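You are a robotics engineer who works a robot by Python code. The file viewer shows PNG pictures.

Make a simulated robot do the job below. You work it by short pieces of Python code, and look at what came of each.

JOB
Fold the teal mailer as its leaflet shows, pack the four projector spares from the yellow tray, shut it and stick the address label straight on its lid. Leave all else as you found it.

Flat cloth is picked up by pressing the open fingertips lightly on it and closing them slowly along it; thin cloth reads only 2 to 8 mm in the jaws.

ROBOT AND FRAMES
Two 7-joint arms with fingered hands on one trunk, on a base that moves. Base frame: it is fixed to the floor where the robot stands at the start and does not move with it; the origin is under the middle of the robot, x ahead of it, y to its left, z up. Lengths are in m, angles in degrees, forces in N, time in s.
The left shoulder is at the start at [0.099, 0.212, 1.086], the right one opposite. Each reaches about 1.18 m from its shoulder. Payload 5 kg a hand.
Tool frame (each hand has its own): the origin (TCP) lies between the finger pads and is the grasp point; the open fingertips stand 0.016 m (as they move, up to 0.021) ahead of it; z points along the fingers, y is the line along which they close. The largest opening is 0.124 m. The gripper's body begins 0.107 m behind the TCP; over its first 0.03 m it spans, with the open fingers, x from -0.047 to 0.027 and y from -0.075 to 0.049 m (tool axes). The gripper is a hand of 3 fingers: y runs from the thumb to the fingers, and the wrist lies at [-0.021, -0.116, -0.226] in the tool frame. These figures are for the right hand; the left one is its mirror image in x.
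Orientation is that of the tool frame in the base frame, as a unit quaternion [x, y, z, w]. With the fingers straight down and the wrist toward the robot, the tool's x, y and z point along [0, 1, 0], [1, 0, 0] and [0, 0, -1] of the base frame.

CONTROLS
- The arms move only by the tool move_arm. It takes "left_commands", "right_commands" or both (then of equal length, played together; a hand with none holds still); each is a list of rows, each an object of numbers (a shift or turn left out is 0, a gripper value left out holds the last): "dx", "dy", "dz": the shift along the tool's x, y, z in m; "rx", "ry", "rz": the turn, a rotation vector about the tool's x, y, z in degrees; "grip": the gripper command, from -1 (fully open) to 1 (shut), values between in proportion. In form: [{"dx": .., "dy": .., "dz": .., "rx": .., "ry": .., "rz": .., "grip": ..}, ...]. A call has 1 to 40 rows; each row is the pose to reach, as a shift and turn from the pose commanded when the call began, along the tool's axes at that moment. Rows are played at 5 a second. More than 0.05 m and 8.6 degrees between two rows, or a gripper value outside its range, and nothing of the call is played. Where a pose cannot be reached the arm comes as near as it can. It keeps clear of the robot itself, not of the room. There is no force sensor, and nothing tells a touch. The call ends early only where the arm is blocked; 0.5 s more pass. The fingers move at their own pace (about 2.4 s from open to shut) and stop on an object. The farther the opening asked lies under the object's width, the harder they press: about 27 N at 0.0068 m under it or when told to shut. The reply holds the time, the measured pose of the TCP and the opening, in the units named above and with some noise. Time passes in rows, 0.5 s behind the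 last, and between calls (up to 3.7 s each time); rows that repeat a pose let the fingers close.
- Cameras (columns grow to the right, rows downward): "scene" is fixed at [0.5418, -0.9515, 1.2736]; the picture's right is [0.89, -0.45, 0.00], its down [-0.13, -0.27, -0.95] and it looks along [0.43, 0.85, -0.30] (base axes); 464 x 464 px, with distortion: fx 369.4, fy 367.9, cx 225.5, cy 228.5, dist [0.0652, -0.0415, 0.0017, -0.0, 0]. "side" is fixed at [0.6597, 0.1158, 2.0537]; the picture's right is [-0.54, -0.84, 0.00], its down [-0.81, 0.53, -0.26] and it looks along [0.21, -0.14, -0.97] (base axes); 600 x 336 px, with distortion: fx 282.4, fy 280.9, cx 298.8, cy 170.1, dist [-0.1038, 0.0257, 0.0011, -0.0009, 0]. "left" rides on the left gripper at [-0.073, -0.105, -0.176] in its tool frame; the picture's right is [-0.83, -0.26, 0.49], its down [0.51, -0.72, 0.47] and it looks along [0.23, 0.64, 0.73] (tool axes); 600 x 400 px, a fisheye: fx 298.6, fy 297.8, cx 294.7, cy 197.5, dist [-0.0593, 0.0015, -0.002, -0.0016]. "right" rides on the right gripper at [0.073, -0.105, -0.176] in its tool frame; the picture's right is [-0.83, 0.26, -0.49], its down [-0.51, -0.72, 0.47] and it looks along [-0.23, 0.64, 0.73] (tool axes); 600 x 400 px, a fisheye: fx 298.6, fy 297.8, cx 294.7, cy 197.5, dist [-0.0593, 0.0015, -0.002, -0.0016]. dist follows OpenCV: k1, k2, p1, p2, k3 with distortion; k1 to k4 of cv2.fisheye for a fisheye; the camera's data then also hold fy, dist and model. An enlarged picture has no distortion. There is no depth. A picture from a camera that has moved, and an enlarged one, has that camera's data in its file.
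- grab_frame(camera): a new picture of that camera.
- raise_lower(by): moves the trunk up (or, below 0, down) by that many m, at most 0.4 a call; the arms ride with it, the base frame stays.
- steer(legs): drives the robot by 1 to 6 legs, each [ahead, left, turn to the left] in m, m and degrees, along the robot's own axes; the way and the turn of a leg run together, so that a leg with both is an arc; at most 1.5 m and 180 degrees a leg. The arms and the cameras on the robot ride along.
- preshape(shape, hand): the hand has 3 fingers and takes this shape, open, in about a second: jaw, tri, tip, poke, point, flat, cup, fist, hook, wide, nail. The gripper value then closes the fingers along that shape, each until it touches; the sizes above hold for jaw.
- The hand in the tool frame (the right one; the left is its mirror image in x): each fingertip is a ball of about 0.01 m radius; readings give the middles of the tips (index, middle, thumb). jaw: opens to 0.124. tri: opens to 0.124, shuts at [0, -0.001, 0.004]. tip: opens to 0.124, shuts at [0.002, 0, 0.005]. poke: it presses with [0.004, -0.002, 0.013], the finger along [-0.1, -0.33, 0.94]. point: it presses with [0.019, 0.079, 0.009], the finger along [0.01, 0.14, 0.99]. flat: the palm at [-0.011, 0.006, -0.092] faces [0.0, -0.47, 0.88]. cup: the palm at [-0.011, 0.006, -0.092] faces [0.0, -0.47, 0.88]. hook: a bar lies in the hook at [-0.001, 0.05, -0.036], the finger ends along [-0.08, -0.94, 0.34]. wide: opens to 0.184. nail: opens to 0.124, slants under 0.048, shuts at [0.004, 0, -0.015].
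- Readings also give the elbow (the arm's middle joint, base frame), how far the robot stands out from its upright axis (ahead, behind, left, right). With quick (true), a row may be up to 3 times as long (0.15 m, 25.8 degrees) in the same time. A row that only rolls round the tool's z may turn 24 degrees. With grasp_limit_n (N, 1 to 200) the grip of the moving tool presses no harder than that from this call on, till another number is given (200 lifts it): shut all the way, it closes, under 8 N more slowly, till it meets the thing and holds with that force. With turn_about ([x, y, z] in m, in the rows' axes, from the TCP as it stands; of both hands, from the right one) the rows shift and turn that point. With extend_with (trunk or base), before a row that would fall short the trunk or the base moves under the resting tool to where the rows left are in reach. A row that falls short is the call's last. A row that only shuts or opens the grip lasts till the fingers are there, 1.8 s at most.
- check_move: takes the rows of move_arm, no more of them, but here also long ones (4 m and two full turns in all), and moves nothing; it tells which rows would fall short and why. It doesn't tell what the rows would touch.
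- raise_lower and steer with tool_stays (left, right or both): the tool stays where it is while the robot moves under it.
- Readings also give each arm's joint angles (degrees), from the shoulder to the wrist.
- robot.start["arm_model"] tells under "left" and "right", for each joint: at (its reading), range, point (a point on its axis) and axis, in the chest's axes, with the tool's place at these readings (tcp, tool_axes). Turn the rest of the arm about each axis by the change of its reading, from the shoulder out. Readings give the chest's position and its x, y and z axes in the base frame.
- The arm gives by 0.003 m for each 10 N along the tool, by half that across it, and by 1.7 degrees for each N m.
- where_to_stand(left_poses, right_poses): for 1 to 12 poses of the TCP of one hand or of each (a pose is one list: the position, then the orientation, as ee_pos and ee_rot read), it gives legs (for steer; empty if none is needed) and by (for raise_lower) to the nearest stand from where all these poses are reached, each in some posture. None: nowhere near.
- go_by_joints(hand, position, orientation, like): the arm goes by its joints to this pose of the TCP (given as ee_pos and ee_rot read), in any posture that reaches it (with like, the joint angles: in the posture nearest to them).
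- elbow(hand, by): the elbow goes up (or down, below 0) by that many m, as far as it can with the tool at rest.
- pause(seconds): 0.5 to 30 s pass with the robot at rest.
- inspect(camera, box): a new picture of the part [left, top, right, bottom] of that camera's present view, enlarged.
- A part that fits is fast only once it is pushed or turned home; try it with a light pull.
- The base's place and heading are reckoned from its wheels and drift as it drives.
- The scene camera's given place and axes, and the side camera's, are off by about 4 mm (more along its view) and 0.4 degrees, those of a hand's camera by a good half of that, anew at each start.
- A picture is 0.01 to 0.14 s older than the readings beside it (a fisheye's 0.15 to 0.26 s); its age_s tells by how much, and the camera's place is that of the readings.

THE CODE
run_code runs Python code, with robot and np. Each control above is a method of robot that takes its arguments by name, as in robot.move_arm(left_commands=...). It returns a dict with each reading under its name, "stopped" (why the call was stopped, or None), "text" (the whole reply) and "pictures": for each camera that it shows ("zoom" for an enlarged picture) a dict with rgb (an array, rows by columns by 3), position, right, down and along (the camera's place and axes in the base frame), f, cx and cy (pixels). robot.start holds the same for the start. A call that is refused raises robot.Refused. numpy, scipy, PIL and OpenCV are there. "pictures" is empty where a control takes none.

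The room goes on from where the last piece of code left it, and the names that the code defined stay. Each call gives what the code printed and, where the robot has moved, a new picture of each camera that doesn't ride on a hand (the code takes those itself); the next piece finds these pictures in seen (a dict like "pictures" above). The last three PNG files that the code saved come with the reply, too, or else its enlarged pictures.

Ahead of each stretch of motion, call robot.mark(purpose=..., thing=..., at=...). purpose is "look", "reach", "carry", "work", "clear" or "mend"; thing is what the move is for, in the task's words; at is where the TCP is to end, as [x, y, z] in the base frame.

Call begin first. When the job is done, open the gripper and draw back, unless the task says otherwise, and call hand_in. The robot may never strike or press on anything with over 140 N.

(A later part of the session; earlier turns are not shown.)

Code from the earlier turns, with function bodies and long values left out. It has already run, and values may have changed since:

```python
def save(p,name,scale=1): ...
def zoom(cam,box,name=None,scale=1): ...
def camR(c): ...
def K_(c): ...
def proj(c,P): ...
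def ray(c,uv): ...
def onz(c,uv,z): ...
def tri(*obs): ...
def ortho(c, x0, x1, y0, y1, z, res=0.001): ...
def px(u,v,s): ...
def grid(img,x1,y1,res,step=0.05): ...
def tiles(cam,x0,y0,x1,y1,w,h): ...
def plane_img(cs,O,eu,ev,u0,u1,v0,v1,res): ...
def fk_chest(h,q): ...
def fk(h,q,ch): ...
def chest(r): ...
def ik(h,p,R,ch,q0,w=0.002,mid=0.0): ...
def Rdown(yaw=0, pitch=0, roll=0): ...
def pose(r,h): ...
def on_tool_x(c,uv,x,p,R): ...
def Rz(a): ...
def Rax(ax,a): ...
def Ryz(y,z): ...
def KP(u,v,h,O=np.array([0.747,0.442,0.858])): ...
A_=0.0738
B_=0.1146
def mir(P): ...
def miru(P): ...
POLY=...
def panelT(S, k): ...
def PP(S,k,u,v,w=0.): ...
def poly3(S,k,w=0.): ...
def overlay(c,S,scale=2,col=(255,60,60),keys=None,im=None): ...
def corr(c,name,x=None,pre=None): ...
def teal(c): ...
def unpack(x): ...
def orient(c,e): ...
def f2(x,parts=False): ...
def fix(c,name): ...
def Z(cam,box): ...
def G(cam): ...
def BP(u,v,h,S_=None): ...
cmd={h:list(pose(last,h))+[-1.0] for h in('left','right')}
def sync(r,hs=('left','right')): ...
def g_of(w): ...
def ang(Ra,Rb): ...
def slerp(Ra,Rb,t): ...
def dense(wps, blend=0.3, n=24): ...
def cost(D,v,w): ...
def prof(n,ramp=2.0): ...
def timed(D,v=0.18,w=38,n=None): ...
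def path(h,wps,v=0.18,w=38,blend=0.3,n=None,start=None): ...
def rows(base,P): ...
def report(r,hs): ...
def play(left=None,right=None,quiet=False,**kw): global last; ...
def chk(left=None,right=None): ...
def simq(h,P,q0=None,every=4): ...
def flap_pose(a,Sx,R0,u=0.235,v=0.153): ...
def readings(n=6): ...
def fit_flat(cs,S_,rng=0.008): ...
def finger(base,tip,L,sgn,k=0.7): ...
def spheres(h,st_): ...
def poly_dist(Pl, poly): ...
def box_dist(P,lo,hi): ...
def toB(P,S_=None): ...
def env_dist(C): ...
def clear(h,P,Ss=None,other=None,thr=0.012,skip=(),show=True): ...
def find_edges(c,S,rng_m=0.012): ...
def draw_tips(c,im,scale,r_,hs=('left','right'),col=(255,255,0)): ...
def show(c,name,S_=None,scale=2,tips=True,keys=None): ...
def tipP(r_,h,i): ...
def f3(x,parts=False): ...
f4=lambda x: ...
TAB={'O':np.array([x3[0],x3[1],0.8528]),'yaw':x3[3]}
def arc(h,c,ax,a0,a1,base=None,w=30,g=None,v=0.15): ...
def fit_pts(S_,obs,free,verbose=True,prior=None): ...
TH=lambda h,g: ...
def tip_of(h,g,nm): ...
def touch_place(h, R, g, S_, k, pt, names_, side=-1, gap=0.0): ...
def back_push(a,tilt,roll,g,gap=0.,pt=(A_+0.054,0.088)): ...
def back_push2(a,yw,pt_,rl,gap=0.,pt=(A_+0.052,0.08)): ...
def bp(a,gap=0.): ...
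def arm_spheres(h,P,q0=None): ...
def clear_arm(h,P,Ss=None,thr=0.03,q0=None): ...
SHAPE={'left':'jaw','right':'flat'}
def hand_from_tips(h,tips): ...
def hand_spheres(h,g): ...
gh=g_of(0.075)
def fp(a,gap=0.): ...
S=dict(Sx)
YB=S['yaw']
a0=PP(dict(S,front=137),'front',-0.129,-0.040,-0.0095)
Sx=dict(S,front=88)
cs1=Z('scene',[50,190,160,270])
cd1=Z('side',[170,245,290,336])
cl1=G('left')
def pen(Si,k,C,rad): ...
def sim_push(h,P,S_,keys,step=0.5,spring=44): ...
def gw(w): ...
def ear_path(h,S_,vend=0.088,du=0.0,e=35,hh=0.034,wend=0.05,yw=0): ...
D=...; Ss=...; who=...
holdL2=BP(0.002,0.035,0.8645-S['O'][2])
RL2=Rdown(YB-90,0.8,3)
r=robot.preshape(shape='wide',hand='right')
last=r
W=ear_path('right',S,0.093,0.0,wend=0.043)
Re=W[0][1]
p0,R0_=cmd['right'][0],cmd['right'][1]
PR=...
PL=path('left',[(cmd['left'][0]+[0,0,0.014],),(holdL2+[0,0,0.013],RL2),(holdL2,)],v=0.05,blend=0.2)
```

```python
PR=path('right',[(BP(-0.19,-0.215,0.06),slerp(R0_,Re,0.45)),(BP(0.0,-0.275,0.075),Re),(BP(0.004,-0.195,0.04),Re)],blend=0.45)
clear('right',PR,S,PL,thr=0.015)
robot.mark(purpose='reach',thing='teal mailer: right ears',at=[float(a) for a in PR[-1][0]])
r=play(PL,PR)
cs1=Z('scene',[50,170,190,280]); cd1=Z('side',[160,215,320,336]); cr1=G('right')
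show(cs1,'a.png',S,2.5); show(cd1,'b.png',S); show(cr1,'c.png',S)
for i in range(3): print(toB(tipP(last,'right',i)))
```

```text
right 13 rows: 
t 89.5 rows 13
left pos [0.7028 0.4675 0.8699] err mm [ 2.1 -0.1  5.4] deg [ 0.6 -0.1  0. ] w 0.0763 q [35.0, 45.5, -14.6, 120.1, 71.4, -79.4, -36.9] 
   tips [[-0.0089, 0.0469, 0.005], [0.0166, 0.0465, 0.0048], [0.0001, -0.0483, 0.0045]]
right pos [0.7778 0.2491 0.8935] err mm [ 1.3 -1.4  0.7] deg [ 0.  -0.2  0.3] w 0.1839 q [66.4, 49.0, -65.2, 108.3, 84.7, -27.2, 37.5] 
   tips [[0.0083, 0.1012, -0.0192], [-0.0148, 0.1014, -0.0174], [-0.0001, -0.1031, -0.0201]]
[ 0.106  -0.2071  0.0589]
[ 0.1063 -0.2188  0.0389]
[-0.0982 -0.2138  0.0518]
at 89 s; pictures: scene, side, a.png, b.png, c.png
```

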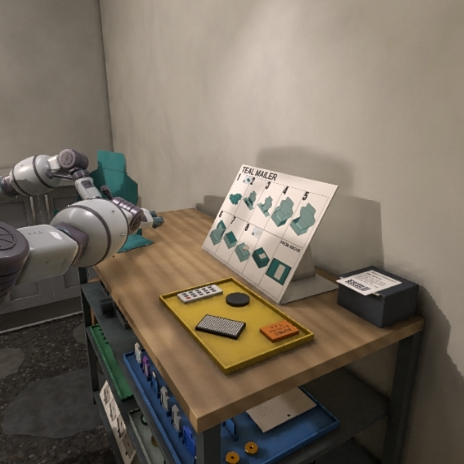

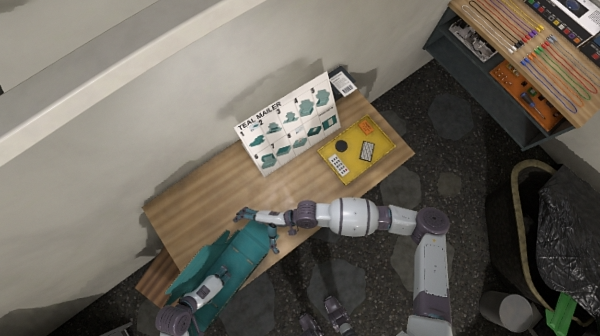

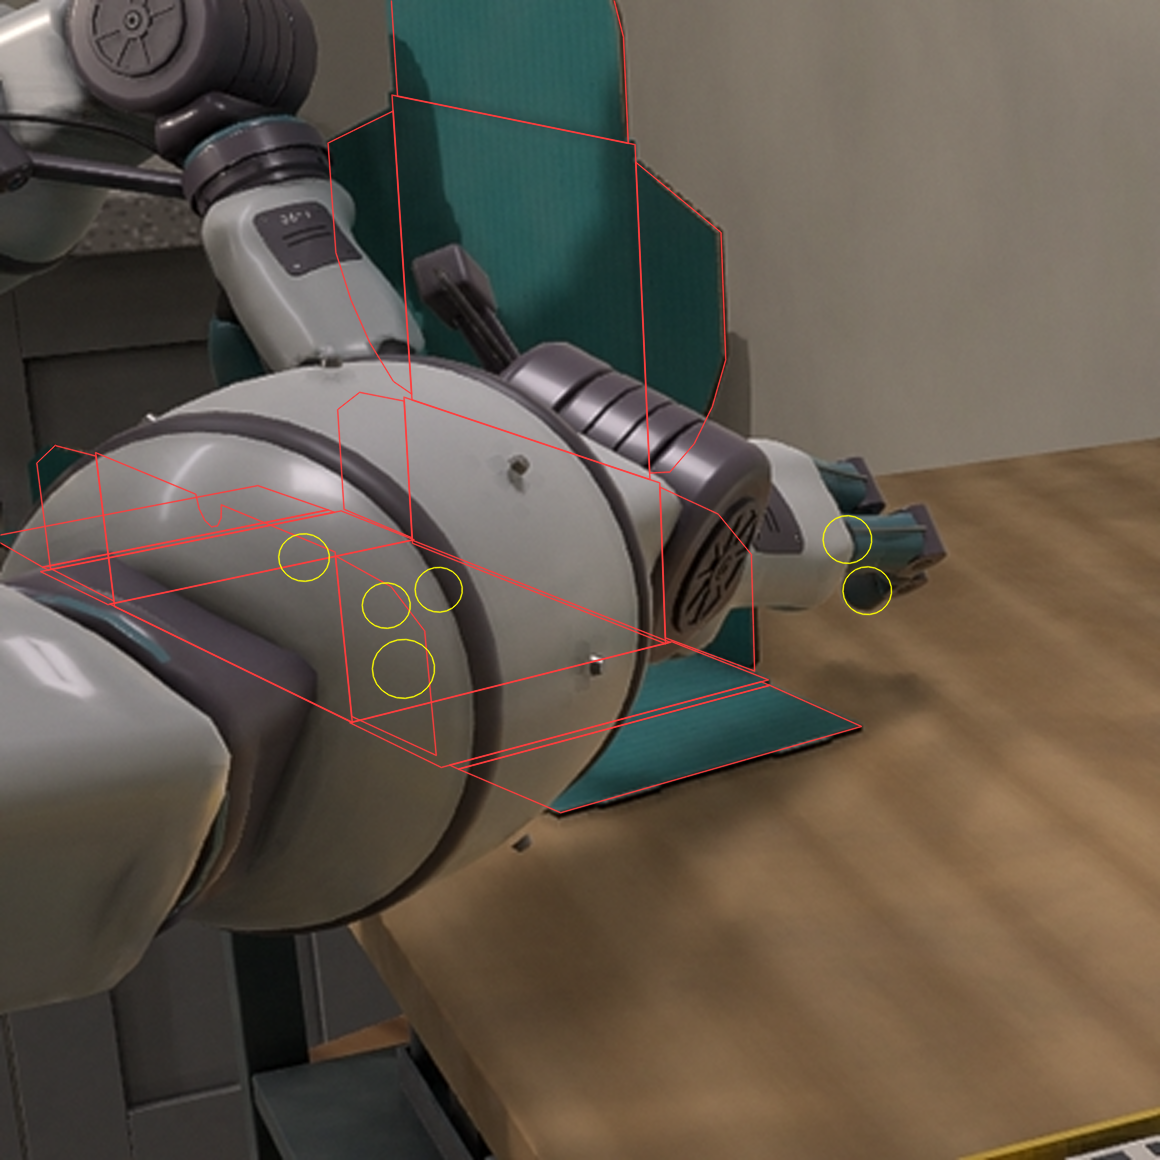

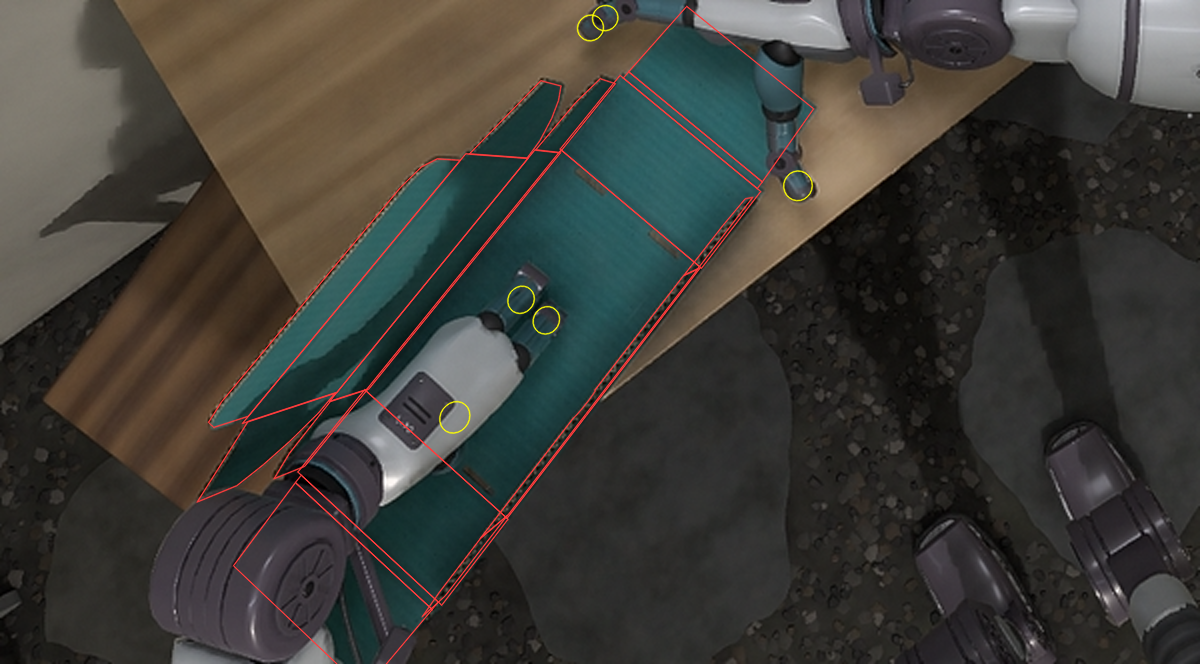

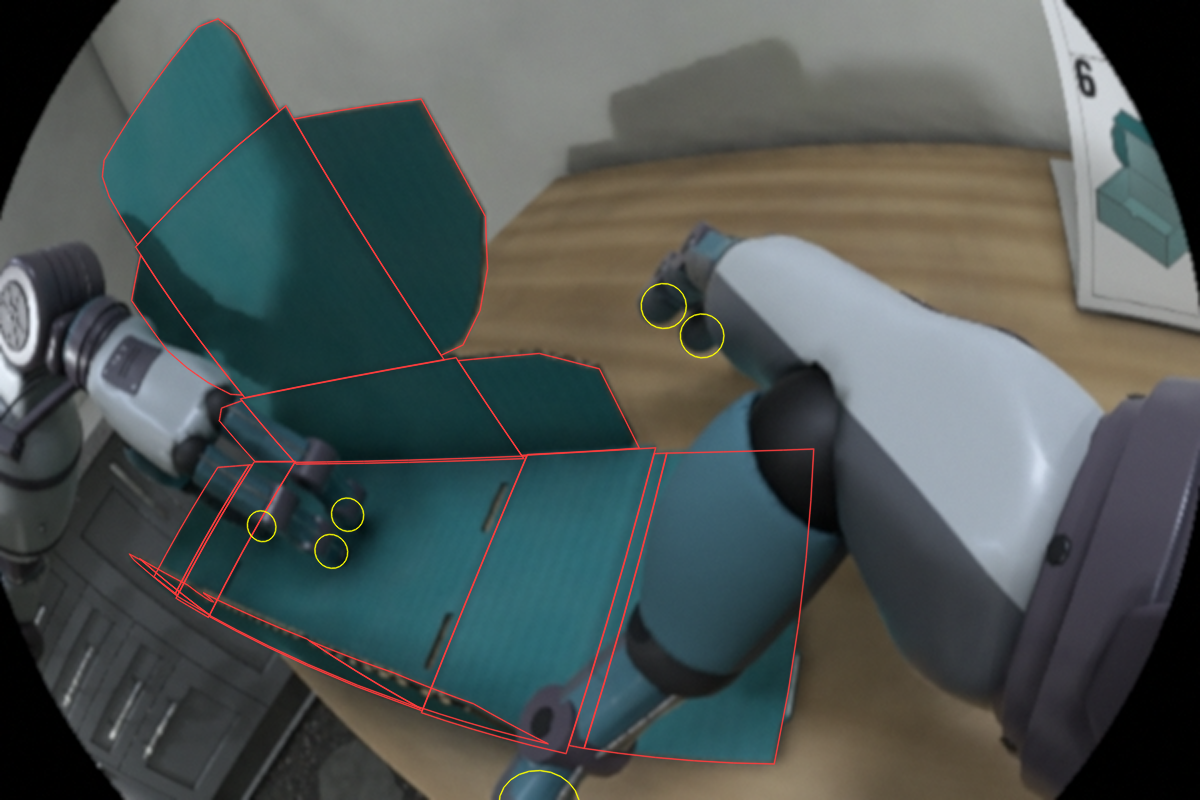

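```python
robot.mark(purpose='work',thing='teal mailer: right ears',at=[float(a) for a in W[-1][0]])
K=[(0.15,0.184,0.003),(0.158,0.15,0.001),(0.163,0.11,0),(0.157,0.07,0),(0.146,0.043,0)]
P=path('right',[(BP(du,-v,0.035),Re,gw(w)) for v,w,du in K],v=0.06)
r=play(right=P)
for i in range(3): print(toB(tipP(last,'right',i)))
Sx=dict(S,eFR=75,eBR=78)
cd1=Z('side',[190,215,300,300]); cr1=G('right')
show(cd1,'b.png',Sx); show(cr1,'c.png',Sx)
```

```text
t 92.9 rows 15
right pos [0.7565 0.2958 0.8869] err mm [-0.5  0.2 -0.9] deg [ 0.2 -0.1 -0.2] w 0.073 q [65.3, 45.6, -66.0, 110.7, 71.0, -27.3, 50.1] 
   tips [[0.008, 0.0308, 0.0041], [-0.0146, 0.0302, 0.0031], [-0.0017, -0.0449, 0.0058]]
[ 0.0304 -0.1378  0.0384]
[ 0.0298 -0.1515  0.0204]
[-0.0452 -0.1417  0.0293]
at 93 s; pictures: scene, side, b.png, c.png
```

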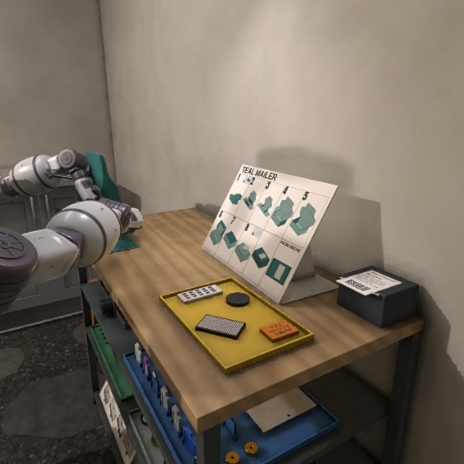

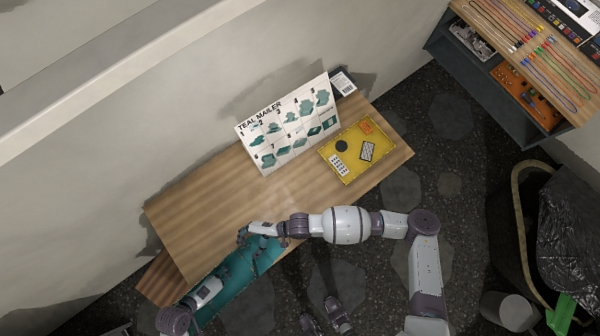

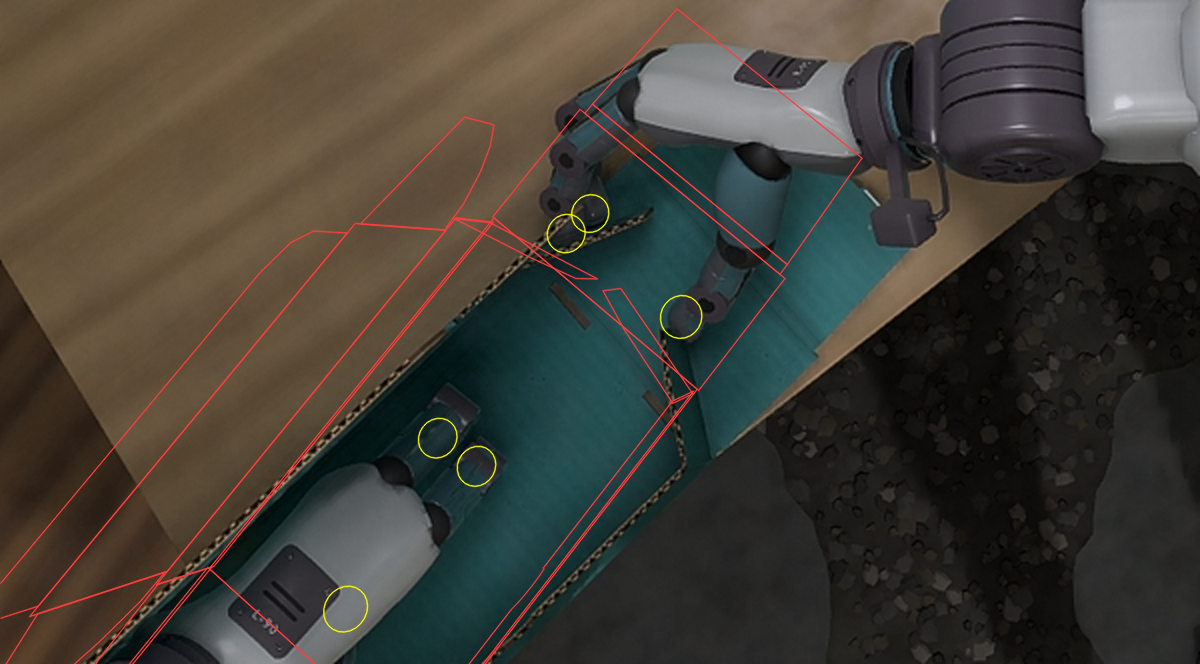

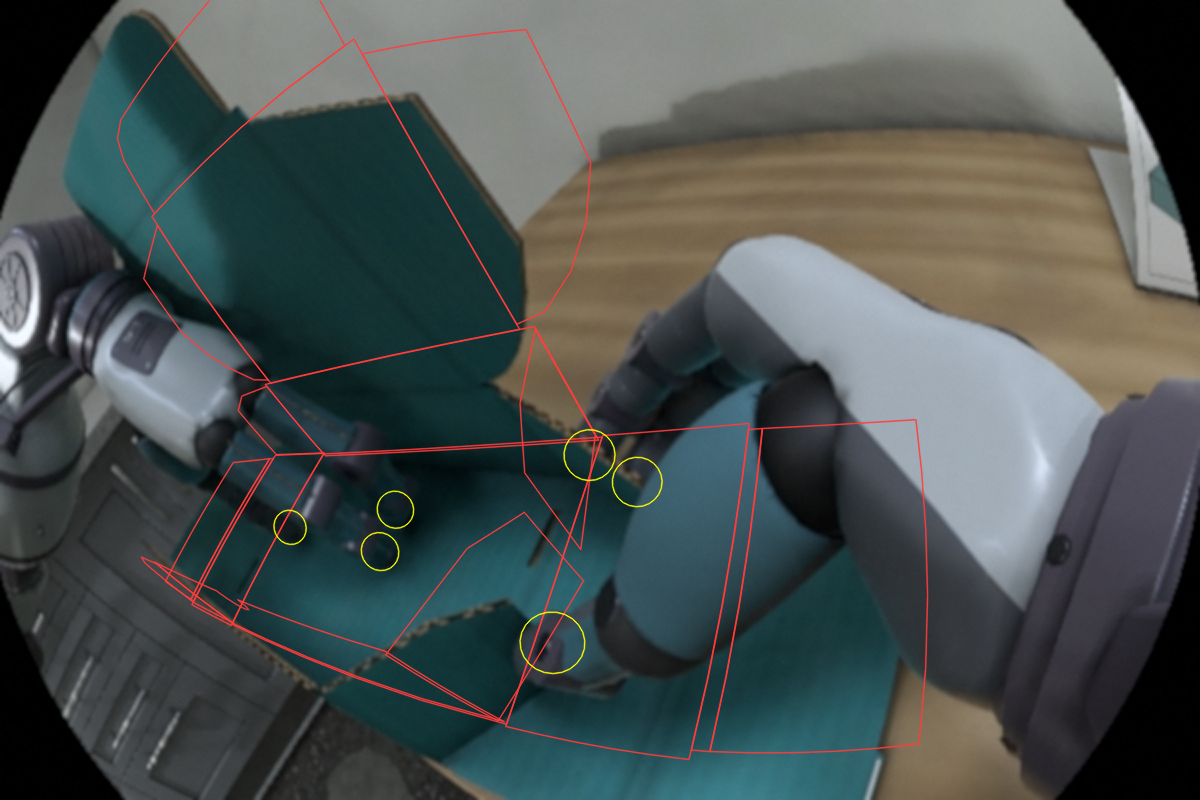

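```python
obs=[(cd1,2,(651,211),'eBR',(0.1283,-0.1816)),(cd1,2,(684,472),'front',(-0.1458,-0.1125)),(cd1,2,(666,334),'eFR',(-0.1283,-0.1816)),(cd1,2,(906,252),'iR',(-0.0678,-0.2654)),(cd1,2,(817,355),'oR',(-0.0748,-0.1888)),(cd1,2,(710,456),'base',(-A_,-B_)),
(cr1,2,(413,97),'fR',(0.2618,-0.1675)),(cr1,2,(520,243),'fR',(0.2088,-0.1675)),(cr1,2,(237,109),'lid',(0.2908,-0.1047)),(cr1,2,(487,385),'back',(0.1461,-0.1125)),(cr1,2,(322,690),'front',(-0.1458,-0.1125)),(cr1,2,(420,628),'eFR',(-0.141,-0.1574)),(cr1,2,(505,600),'eFR',(-0.1283,-0.1816)),(cr1,2,(428,762),'base',(-A_,-B_))]
Sx=fit_pts(dict(S,yaw=9,eFR=60,eBR=25,back=98),obs,['x','y','yaw','front','back','lid','eFR','eBR'])
cd2=Z('side',[150,215,310,336]); cl1=G('left'); cr2=G('right')
show(cd2,'a.png',Sx); show(cl1,'b.png',Sx); show(cr2,'c.png',Sx)
last=robot.pause(seconds=0.5); report(last,['left','right'])
```

```text
{'x': 0.6963, 'y': 0.4398, 'yaw': 9.9, 'front': 92.9, 'back': 94.8, 'lid': 2.6, 'eFR': 59.8, 'eBR': 20.8} res mm [7.3 2.8 2.6 1.3 3.7 0.7 1.4 4.  0.7 5.7 4.  2.7 4.2 6.1]
left pos [0.7019 0.467  0.8689] err mm [ 1.2 -0.6  4.4] deg [0.3 0.  0.2] w 0.0744 q [35.0, 45.4, -14.6, 120.3, 71.3, -79.5, -36.6] 
   tips [[-0.0083, 0.0473, 0.0047], [0.0166, 0.0465, 0.0048], [0.0006, -0.0482, 0.0039]]
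right pos [0.757  0.2964 0.8882] err mm [0.  0.8 0.4] deg [ 0.2 -0.2 -0. ] w 0.0435 q [65.4, 45.5, -66.1, 110.6, 71.4, -27.3, 49.7] 
   tips [[0.0084, 0.032, 0.0053], [-0.0148, 0.0321, 0.0047], [0.001, -0.033, 0.0039]]
at 95 s; pictures: scene, side, a.png, b.png, c.png
```

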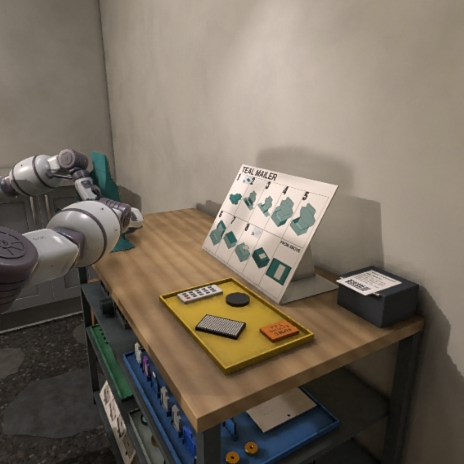

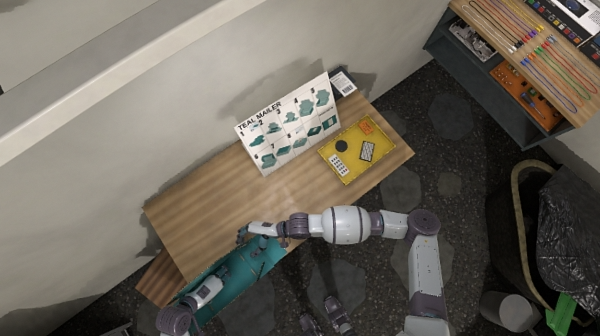

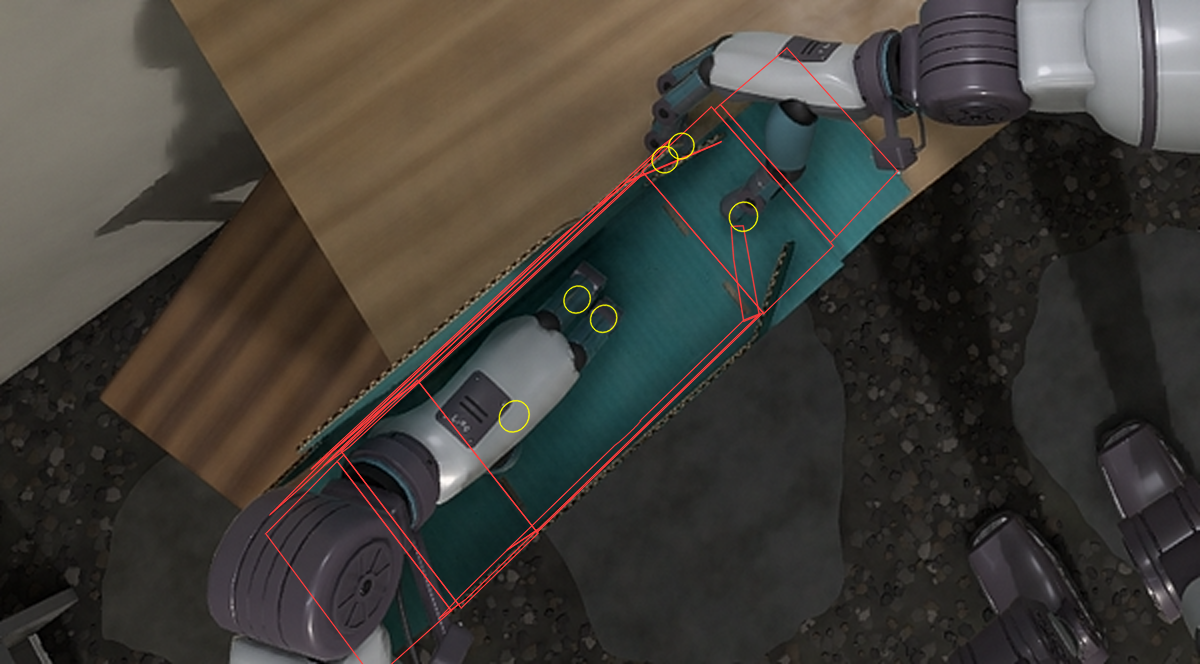

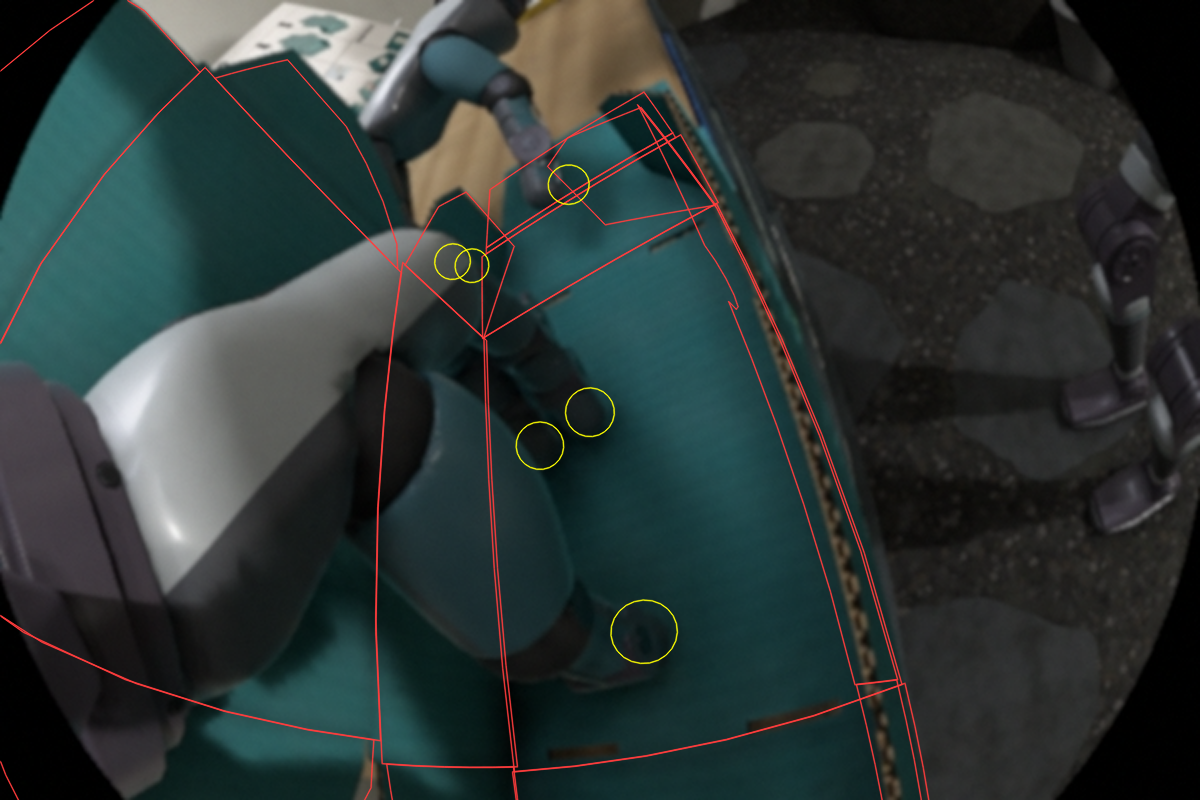

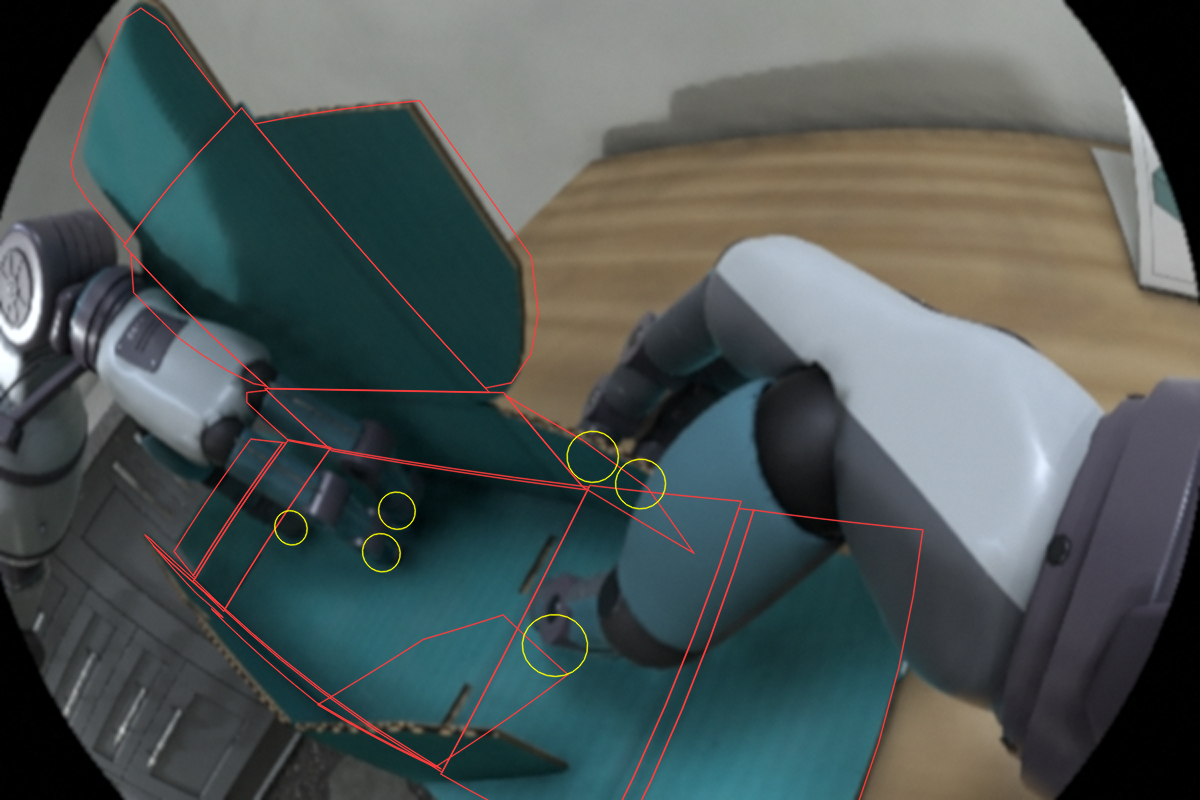

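```python
obs=[(cd2,2,(721,136),'eBR',(0.1283,-0.1816)),(cd2,2,(791,243),'eFR',(-0.1283,-0.1816)),(cd2,2,(910,190),'iR',(-0.0678,-0.2654)),(cd2,2,(844,263),'oR',(-0.0748,-0.1888)),(cd2,2,(757,335),'front',(-0.1458,-0.1125)),
(cr2,2,(411,106),'fR',(0.2618,-0.1675)),(cr2,2,(519,268),'fR',(0.2088,-0.1675)),(cr2,2,(240,105),'lid',(0.2908,-0.1047)),(cr2,2,(495,404),'back',(0.1461,-0.1125)),(cr2,2,(299,724),'front',(-0.1458,-0.1125)),(cr2,2,(492,731),'eFR',(-0.1283,-0.1816)),(cr2,2,(566,767),'eFR',(-0.0774,-0.1816)),
(cl1,2,(293,51),'fR',(0.2618,-0.1675)),(cl1,2,(600,105),'eFR',(-0.1283,-0.1816)),(cl1,2,(782,713),'base',(-0.039,0.1088)),(cl1,2,(583,752),'base',(0.039,0.1088)),(cr2,2,(537,563),'base',(0.039,-0.1088)),(cr2,2,(457,706),'base',(-0.039,-0.1088))]
obs[14]=(cl1,2,(795,716),'base',(-0.039,0.1088))
Sx=fit_pts(dict(S,yaw=8,eFR=25,eBR=20,back=92,O=np.array([0.692,0.44,0.8528])),obs,['x','y','yaw','front','back','lid','eFR','eBR'])
print(toB(Sx['O'],TAB))
St=dict(Sx,front=89,back=88,lid=0,eFR=132,eBR=132)
for yw in (0,-15,-30,-45):
  for w_ in (0.05,0.06,0.07,0.08):
    R=Rdown(St['yaw']+yw,1.0,0); best=None
    for u0 in np.arange(-0.02,0.021,0.002):
        for v0 in np.arange(-0.04,0.03,0.005):
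            C,rad,nm=spheres('left',(BP(u0,v0,0.0165,St),R,g_of(w_))); m=min(pen(St,k,C,rad).min() for k in('front','back','lid','eFR','eBR'))
            if m>0.002 and (best is None or v0<best[1]-1e-6 or (abs(v0-best[1])<1e-6 and m>best[2])): best=(u0,v0,m)
    print(yw,w_,None if best is None else np.round(best,3))
```

```text
{'x': 0.6917, 'y': 0.4398, 'yaw': 7.3, 'front': 90.1, 'back': 93.0, 'lid': 1.9, 'eFR': 32.0, 'eBR': 8.6} res mm [3.7 6.1 2.3 3.8 5.7 0.6 1.1 0.1 1.4 2.4 2.  2.7 0.1 0.6 1.6 1.7 1.3 4.1]
[-0.0964  0.1604  0.    ]
0 0.05 [-0.002 -0.     0.003]
0 0.06 None
0 0.07 None
0 0.08 None
-15 0.05 [-0.006 -0.015  0.002]
-15 0.06 None
-15 0.07 None
-15 0.08 None
-30 0.05 [-0.006 -0.02   0.004]
-30 0.06 [-0.006 -0.02   0.002]
-30 0.07 None
-30 0.08 None
-45 0.05 [-0.016 -0.015  0.002]
-45 0.06 [-0.014 -0.01   0.003]
-45 0.07 [-0.012 -0.005  0.005]
-45 0.08 [-0.004 -0.005  0.003]
at 95 s; pictures: none, as the robot has not moved
```

```python
S=dict(Sx,back=89,lid=0.5,eBR=2,eFR=30); YB=S['yaw']
def hold_pose(h,S_,yw,w_,clearS,side,press=0.008,margin=0.004,rl=3):
    sg=1 if h=='left' else -1
    R=Rdown(S_['yaw']+yw,0.8,rl*sg); best=None
    for v0 in np.arange(-0.04,0.08,0.003):
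        for u0 in np.arange(-0.02,0.021,0.002):
            C,rad,nm=spheres(h,(BP(u0,side*v0,0.0165,S_),R,g_of(w_))); m=min(pen(clearS,k,C,rad).min() for k in POLY if k!='base' and not (k[0] in 'osi' and abs(clearS.get('o'+k[1],0))<1))
            if m>margin and (best is None or m>best[2]): best=(u0,side*v0,m)
        if best: break
    print('hold',np.round(best,3)); return (BP(best[0],best[1],0.0167-press,S_),R,g_of(w_))
HL=hold_pose('left',S,-78,0.08,dict(S,eFR=134,eBR=134,back=92),1)
def ear_pose(h,S_,k,a,gap=0.,r_=None):
    sg=-1 if h=='right' else 1; fb=1 if k[1]=='B' else -1
    yw=-sg*(90+fb*np.interp(a,[0,60,135],[14,4,-14])); R=Rdown(S_['yaw']+yw,48); Si=dict(S_,**{k:a}); g=1.0
    C,rad,nm=hand_spheres(h,g); idx=[nm.index(n) for n in('idxT','midT','thT')]; Rp_,t=panelT(Si,k)
    Q=(C[idx]@R.T)@Rp_; wgt=np.exp((Q[:,2]+rad[idx])/0.003); wgt/=wgt.sum()
    r_=r_ or np.interp(a,[0,90,135],[0.055,0.052,0.052])
    off=np.zeros(3); off[1]=sg*(0.1125+r_)-wgt@Q[:,1]; off[0]=fb*(A_+0.030)-Q[:,0].mean(); off[2]=-0.002-gap-(Q[:,2]+rad[idx]).max()
    return (Rp_@off+t,R,g),Si
SHAPE['right']='jaw'
for k,S_ in (('eBR',S),('eFR',dict(S,eBR=87))):
    E_=[ear_pose('right',S_,k,a) for a in np.linspace(S_[k],134,14)]
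    print(k); clear('right',[e[0] for e in E_],[e[1] for e in E_],[HL],thr=0.006); clear_arm('right',[e[0] for e in E_],[e[1] for e in E_]); simq('right',[e[0] for e in E_],every=6)
```

```text
hold [-0.016 -0.04   0.014]
eBR
right 14 rows: eBR/idx2 -2@0, eBR/idx3 -0@0, eBR/idxT -0@4, eBR/mid2 -6@13, eBR/mid3 -2@13, eBR/midT -0@10, fR/mid1 4@5, fR/mid2 4@5, other/idx1 -11@13, other/idx2 -11@13, other/idx3 -7@11, other/idxT -7@11, other/mid1 -2@13, other/mid2 -12@11, other/mid3 -12@11, other/midT -12@11, other/th2 2@13, other/th3 -9@13, other/thT -16@13
right arm: 
0 [0.807 0.278 0.882] [  99.   31. -110.   72.    4.   67.   60.] 0.0 0.0 elbow [ 0.61 -0.18  1.17]
6 [0.751 0.291 0.883] [  97.   39. -109.   90.    6.   48.   56.] 0.0 0.0 elbow [ 0.57 -0.25  1.16]
12 [0.713 0.343 0.883] [  88.   43. -100.  105.   12.   23.   47.] 0.0 0.0 elbow [ 0.53 -0.27  1.12]
13 [0.715 0.352 0.883] [ 86.  43. -97. 106.  13.  20.  46.] 0.0 0.0 elbow [ 0.53 -0.27  1.1 ]
eFR
right 14 rows: eBR/mid2 -2@9, eBR/mid3 -0@9, eBR/midT 0@9, eBR/th2 5@13, eFR/idx2 -1@13, eFR/idx3 0@13, eFR/idxT -0@12, eFR/mid2 -7@0, eFR/mid3 -2@0, eFR/midT -0@7, other/idx1 -6@13, other/idx2 -14@11, other/idx3 -11@11, other/idxT -10@11, other/mid1 -12@12, other/mid2 -12@12, other/mid3 -6@10, other/midT -8@11, other/th2 3@13, other/th3 -9@13, other/thT -15@13
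right arm: 
0 [0.641 0.26  0.882] [  90.   54. -106.  114.   13.   28.   42.] 0.0 0.0 elbow [ 0.48 -0.34  1.15]
6 [0.673 0.292 0.882] [  96.   45. -110.  104.    9.   38.   49.] 0.0 0.0 elbow [ 0.54 -0.29  1.16]
12 [0.688 0.34  0.882] [ 100.   35. -113.   94.    6.   48.   55.] 0.0 0.0 elbow [ 0.6  -0.22  1.17]
13 [0.685 0.347 0.882] [ 100.   34. -113.   93.    6.   49.   55.] 0.0 0.0 elbow [ 0.6  -0.21  1.17]
at 95 s; pictures: none, as the robot has not moved
```

```python
SHAPE['right']='wide'
def ear_pose(h,S_,k,a,gap=0.,r_=0.052,w_=0.14,e=24,hh=0.033,yw=0):
    sg=-1 if h=='right' else 1; fb=1 if k[1]=='B' else -1
    R=Rz(S_['yaw']+yw)@Ryz([1,0,0],[0,-sg*np.cos(np.radians(e)),-np.sin(np.radians(e))]); Si=dict(S_,**{k:a}); g=gw(w_)
    C,rad,nm=hand_spheres(h,g); j=nm.index('idxT' if fb>0 else 'thT')
    Pt=PP(Si,k,fb*(A_+hh+(0.006 if fb>0 else 0)),sg*(0.1125+r_),-0.002-gap-rad[j])
    return (Pt-R@C[j],R,g),Si
HL=(BP(0.0,0.018,0.0167-0.008),Rdown(YB-80,0.8,3),g_of(0.08))
for k,S_ in (('eBR',S),('eFR',dict(S,eBR=87))):
    E_=[ear_pose('right',S_,k,a) for a in np.linspace(S_[k],134,14)]
    print(k); clear('right',[e[0] for e in E_],[e[1] for e in E_],[HL],thr=0.008); clear('left',[HL]*14,[e[1] for e in E_],thr=0.01,skip=('base','table')); clear_arm('right',[e[0] for e in E_],[e[1] for e in E_]); simq('right',[e[0] for e in E_],every=6)
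```

```text
eBR
right 14 rows: base/midT 7@13, eBR/idx2 -12@0, eBR/idx3 -5@0, eBR/idxT -0@4, eBR/mid3 4@0, eBR/midT 1@0, eFR/palm 6@13, oR/midT 6@1
left 14 rows: eBR/mid1 7@13, eBR/mid2 7@13
right arm: 
0 [0.717 0.272 0.883] [ 44.  47. -51. 118.  55. -21.  64.] 0.0 0.0 elbow [ 0.35 -0.3   0.97]
6 [0.664 0.285 0.884] [ 36.  46. -46. 124.  46. -24.  69.] 0.0 0.0 elbow [ 0.31 -0.29  0.94]
12 [0.65  0.337 0.884] [ 34.  38. -46. 125.  38. -30.  71.] 0.0 0.0 elbow [ 0.3  -0.24  0.9 ]
13 [0.654 0.346 0.884] [ 34.  37. -46. 124.  38. -31.  71.] 0.0 0.0 elbow [ 0.3  -0.23  0.9 ]
eFR
right 14 rows: eFR/th3 6@0, eFR/thT -0@3
left 14 rows: 
right arm: 
0 [0.735 0.281 0.885] [ 47.  45. -52. 116.  56. -22.  64.] 0.0 0.0 elbow [ 0.37 -0.29  0.96]
6 [0.764 0.314 0.885] [ 50.  40. -53. 112.  55. -24.  64.] 0.0 0.0 elbow [ 0.39 -0.25  0.95]
12 [0.758 0.357 0.885] [ 48.  34. -51. 111.  48. -28.  68.] 0.0 0.0 elbow [ 0.39 -0.22  0.92]
13 [0.754 0.363 0.885] [ 48.  34. -51. 112.  47. -28.  68.] 0.0 0.0 elbow [ 0.39 -0.21  0.91]
at 95 s; pictures: none, as the robot has not moved
```

```python
st0=ear_pose('right',S,'eBR',2,gap=0.017,yw=0)[0]; print(toB(st0[0]),toB(cmd['right'][0]))
PR=path('right',[(BP(0.045,-0.215,0.04),slerp(cmd['right'][1],st0[1],0.6),gw(0.05)),(st0[0]+Rz(YB)@[0,-0.045,0.005],st0[1],st0[2]),st0],v=0.08,blend=0.25)
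PL=[tuple(cmd['left'])]*2+path('left',[(cmd['left'][0]+[0,0,0.013],),(HL[0]+[0,0,0.015],HL[1],HL[2]),HL],v=0.05,blend=0.2)
clear('right',PR,S,PL,thr=0.01); clear('left',PL,S,thr=0.012,skip=('base','table'))
robot.mark(purpose='mend',thing='teal mailer: right ears (blank twisted)',at=[float(a) for a in st0[0]])
```

```text
[ 0.0203 -0.17    0.0303] [ 0.0464 -0.1514  0.035 ]
right 14 rows: eBR/idx2 3@13, eBR/idx3 -1@0, eBR/idxT -8@0, eBR/mid3 5@0, eBR/midT -5@0, eFR/thT 6@13, table/midT 8@13
left 8 rows:
at 95 s; pictures: none, as the robot has not moved
```

```python
r=play(PL,PR)
cd1=Z('side',[170,215,310,320]); cr1=G('right'); cl1=G('left')
show(cd1,'a.png',S); show(cr1,'b.png',S); show(cl1,'c.png',S)
```

```text
t 98.0 rows 14
left pos [0.6906 0.4565 0.8693] err mm [ 1.2 -1.2  7.8] deg [ 0.4  0.3 -0.2] w 0.0817 q [34.8, 45.6, -15.4, 121.5, 71.7, -79.8, -36.7] 
   tips [[-0.0094, 0.0495, 0.0048], [0.0147, 0.049, 0.0051], [0.0005, -0.0506, 0.0033]]
right pos [0.733  0.2737 0.8837] err mm [-0.5 -0.1  0.6] deg [-0.2 -0.2  0.1] w 0.1331 q [48.4, 47.0, -54.0, 115.8, 56.1, -20.0, 65.1] 
   tips [[0.0089, 0.0744, 0.0034], [-0.0159, 0.0776, 0.0007], [0.0002, -0.0791, -0.0015]]
at 98 s; pictures: scene, side, a.png, b.png, c.png
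```

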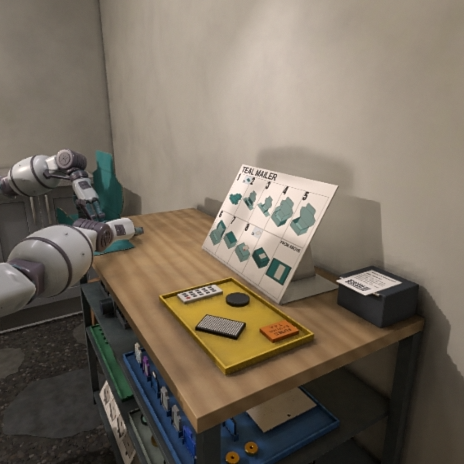

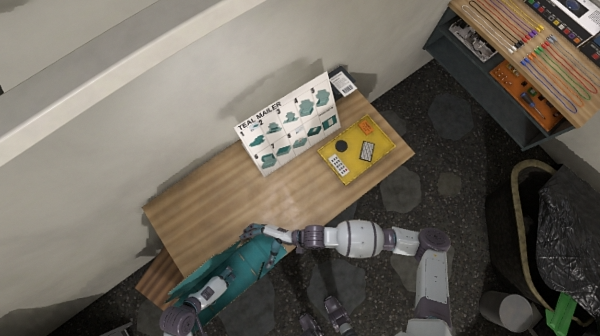

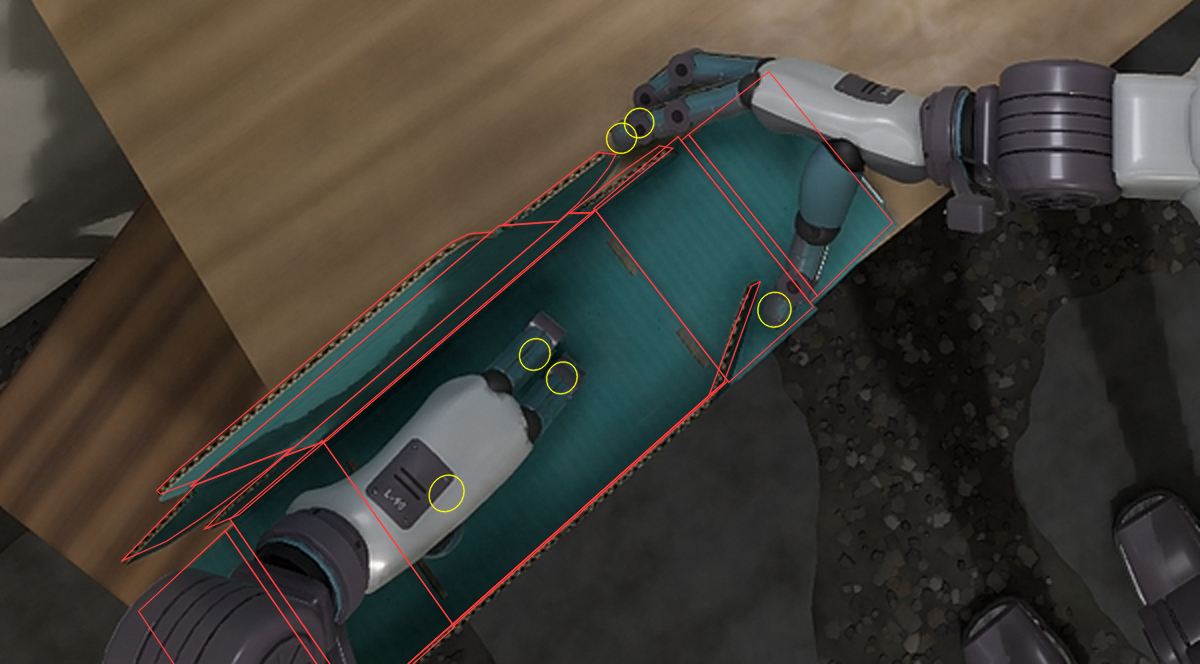

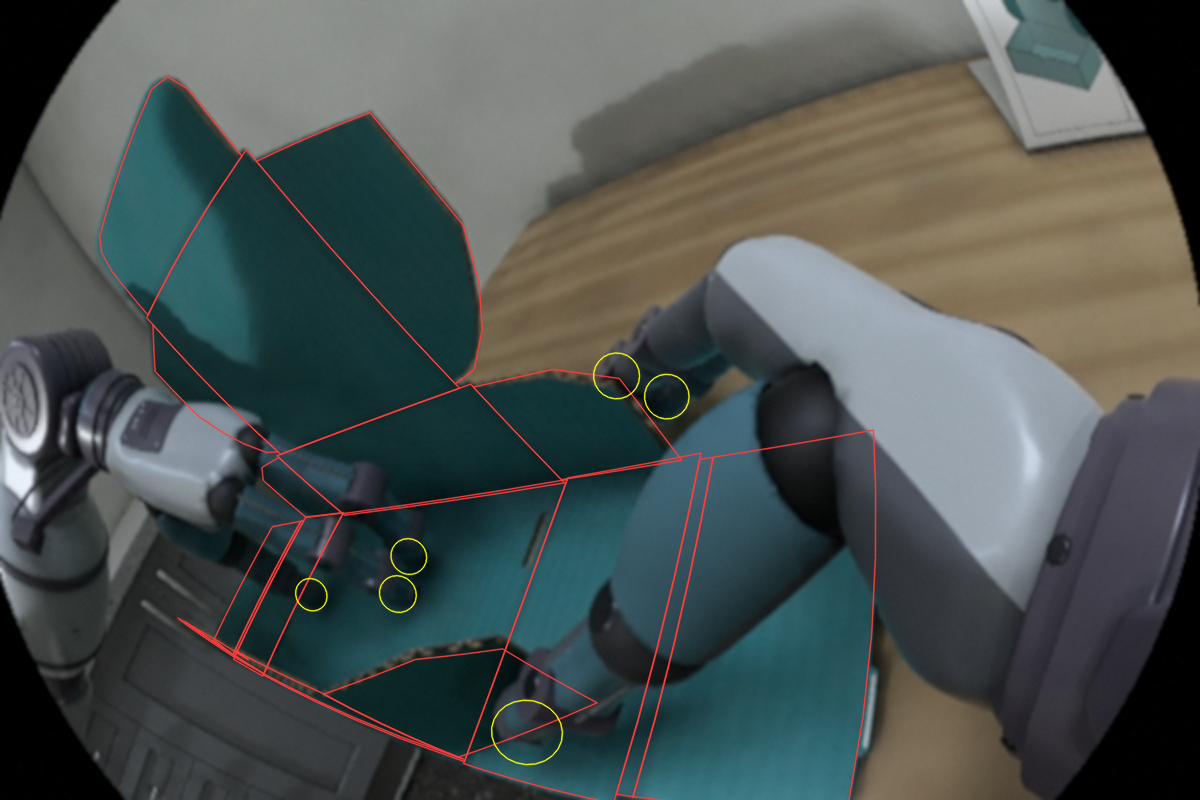

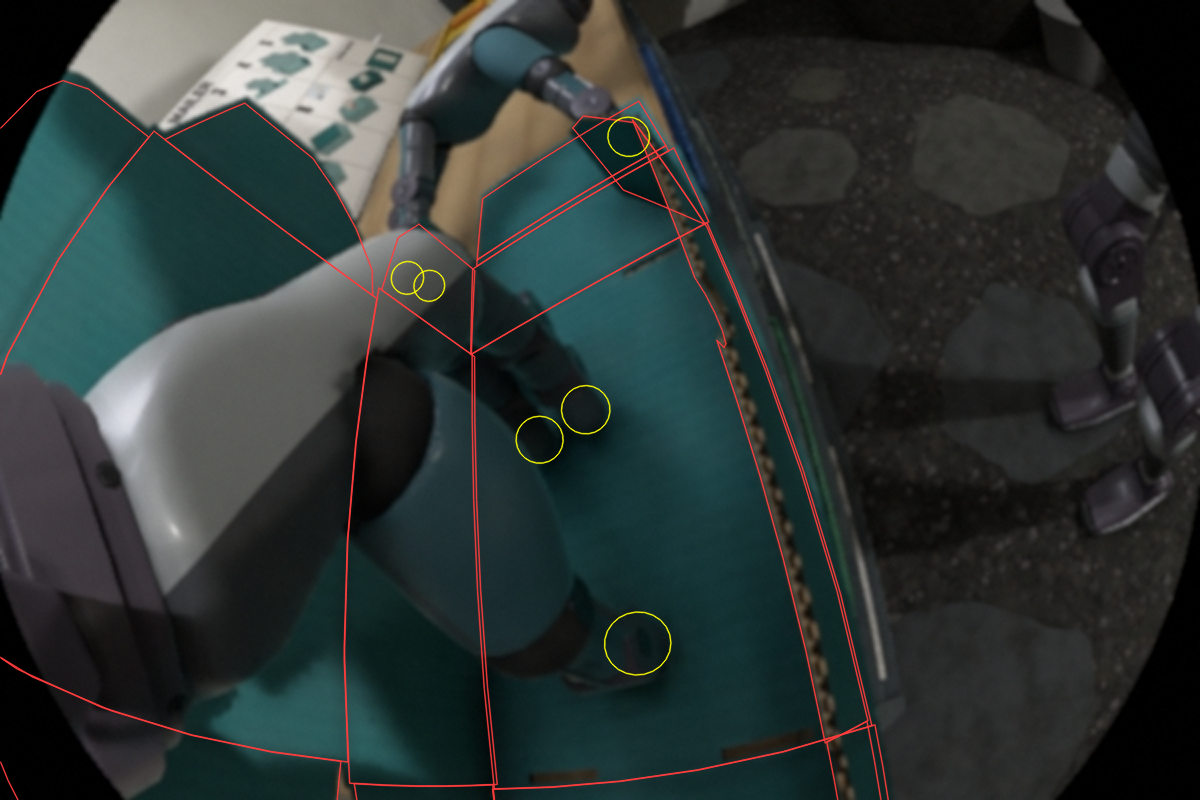

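```python
robot.mark(purpose='work',thing='teal mailer: back right ear',at=[float(a) for a in ear_pose('right',S,'eBR',134)[0][0]])
D=[tuple(cmd['right'])]+[ear_pose('right',S,'eBR',a)[0] for a in np.linspace(2,80,20)]
r=play(right=timed(D,0.05,25))
Sx=dict(S,eBR=80)
cd1=Z('side',[170,215,310,320]); cr1=G('right')
show(cd1,'a.png',Sx); show(cr1,'b.png',Sx)
```

```text
t 100.7 rows 11
right pos [0.6556 0.2974 0.8838] err mm [ 0.7 -0.4 -0.6] deg [ 0.1  0.  -0.2] w 0.1386 q [35.6, 44.4, -46.7, 124.9, 42.3, -25.4, 71.7] 
   tips [[0.009, 0.0803, -0.0007], [-0.0163, 0.0787, 0.0001], [-0.0001, -0.0791, -0.0025]]
at 101 s; pictures: scene, side, a.png, b.png
```

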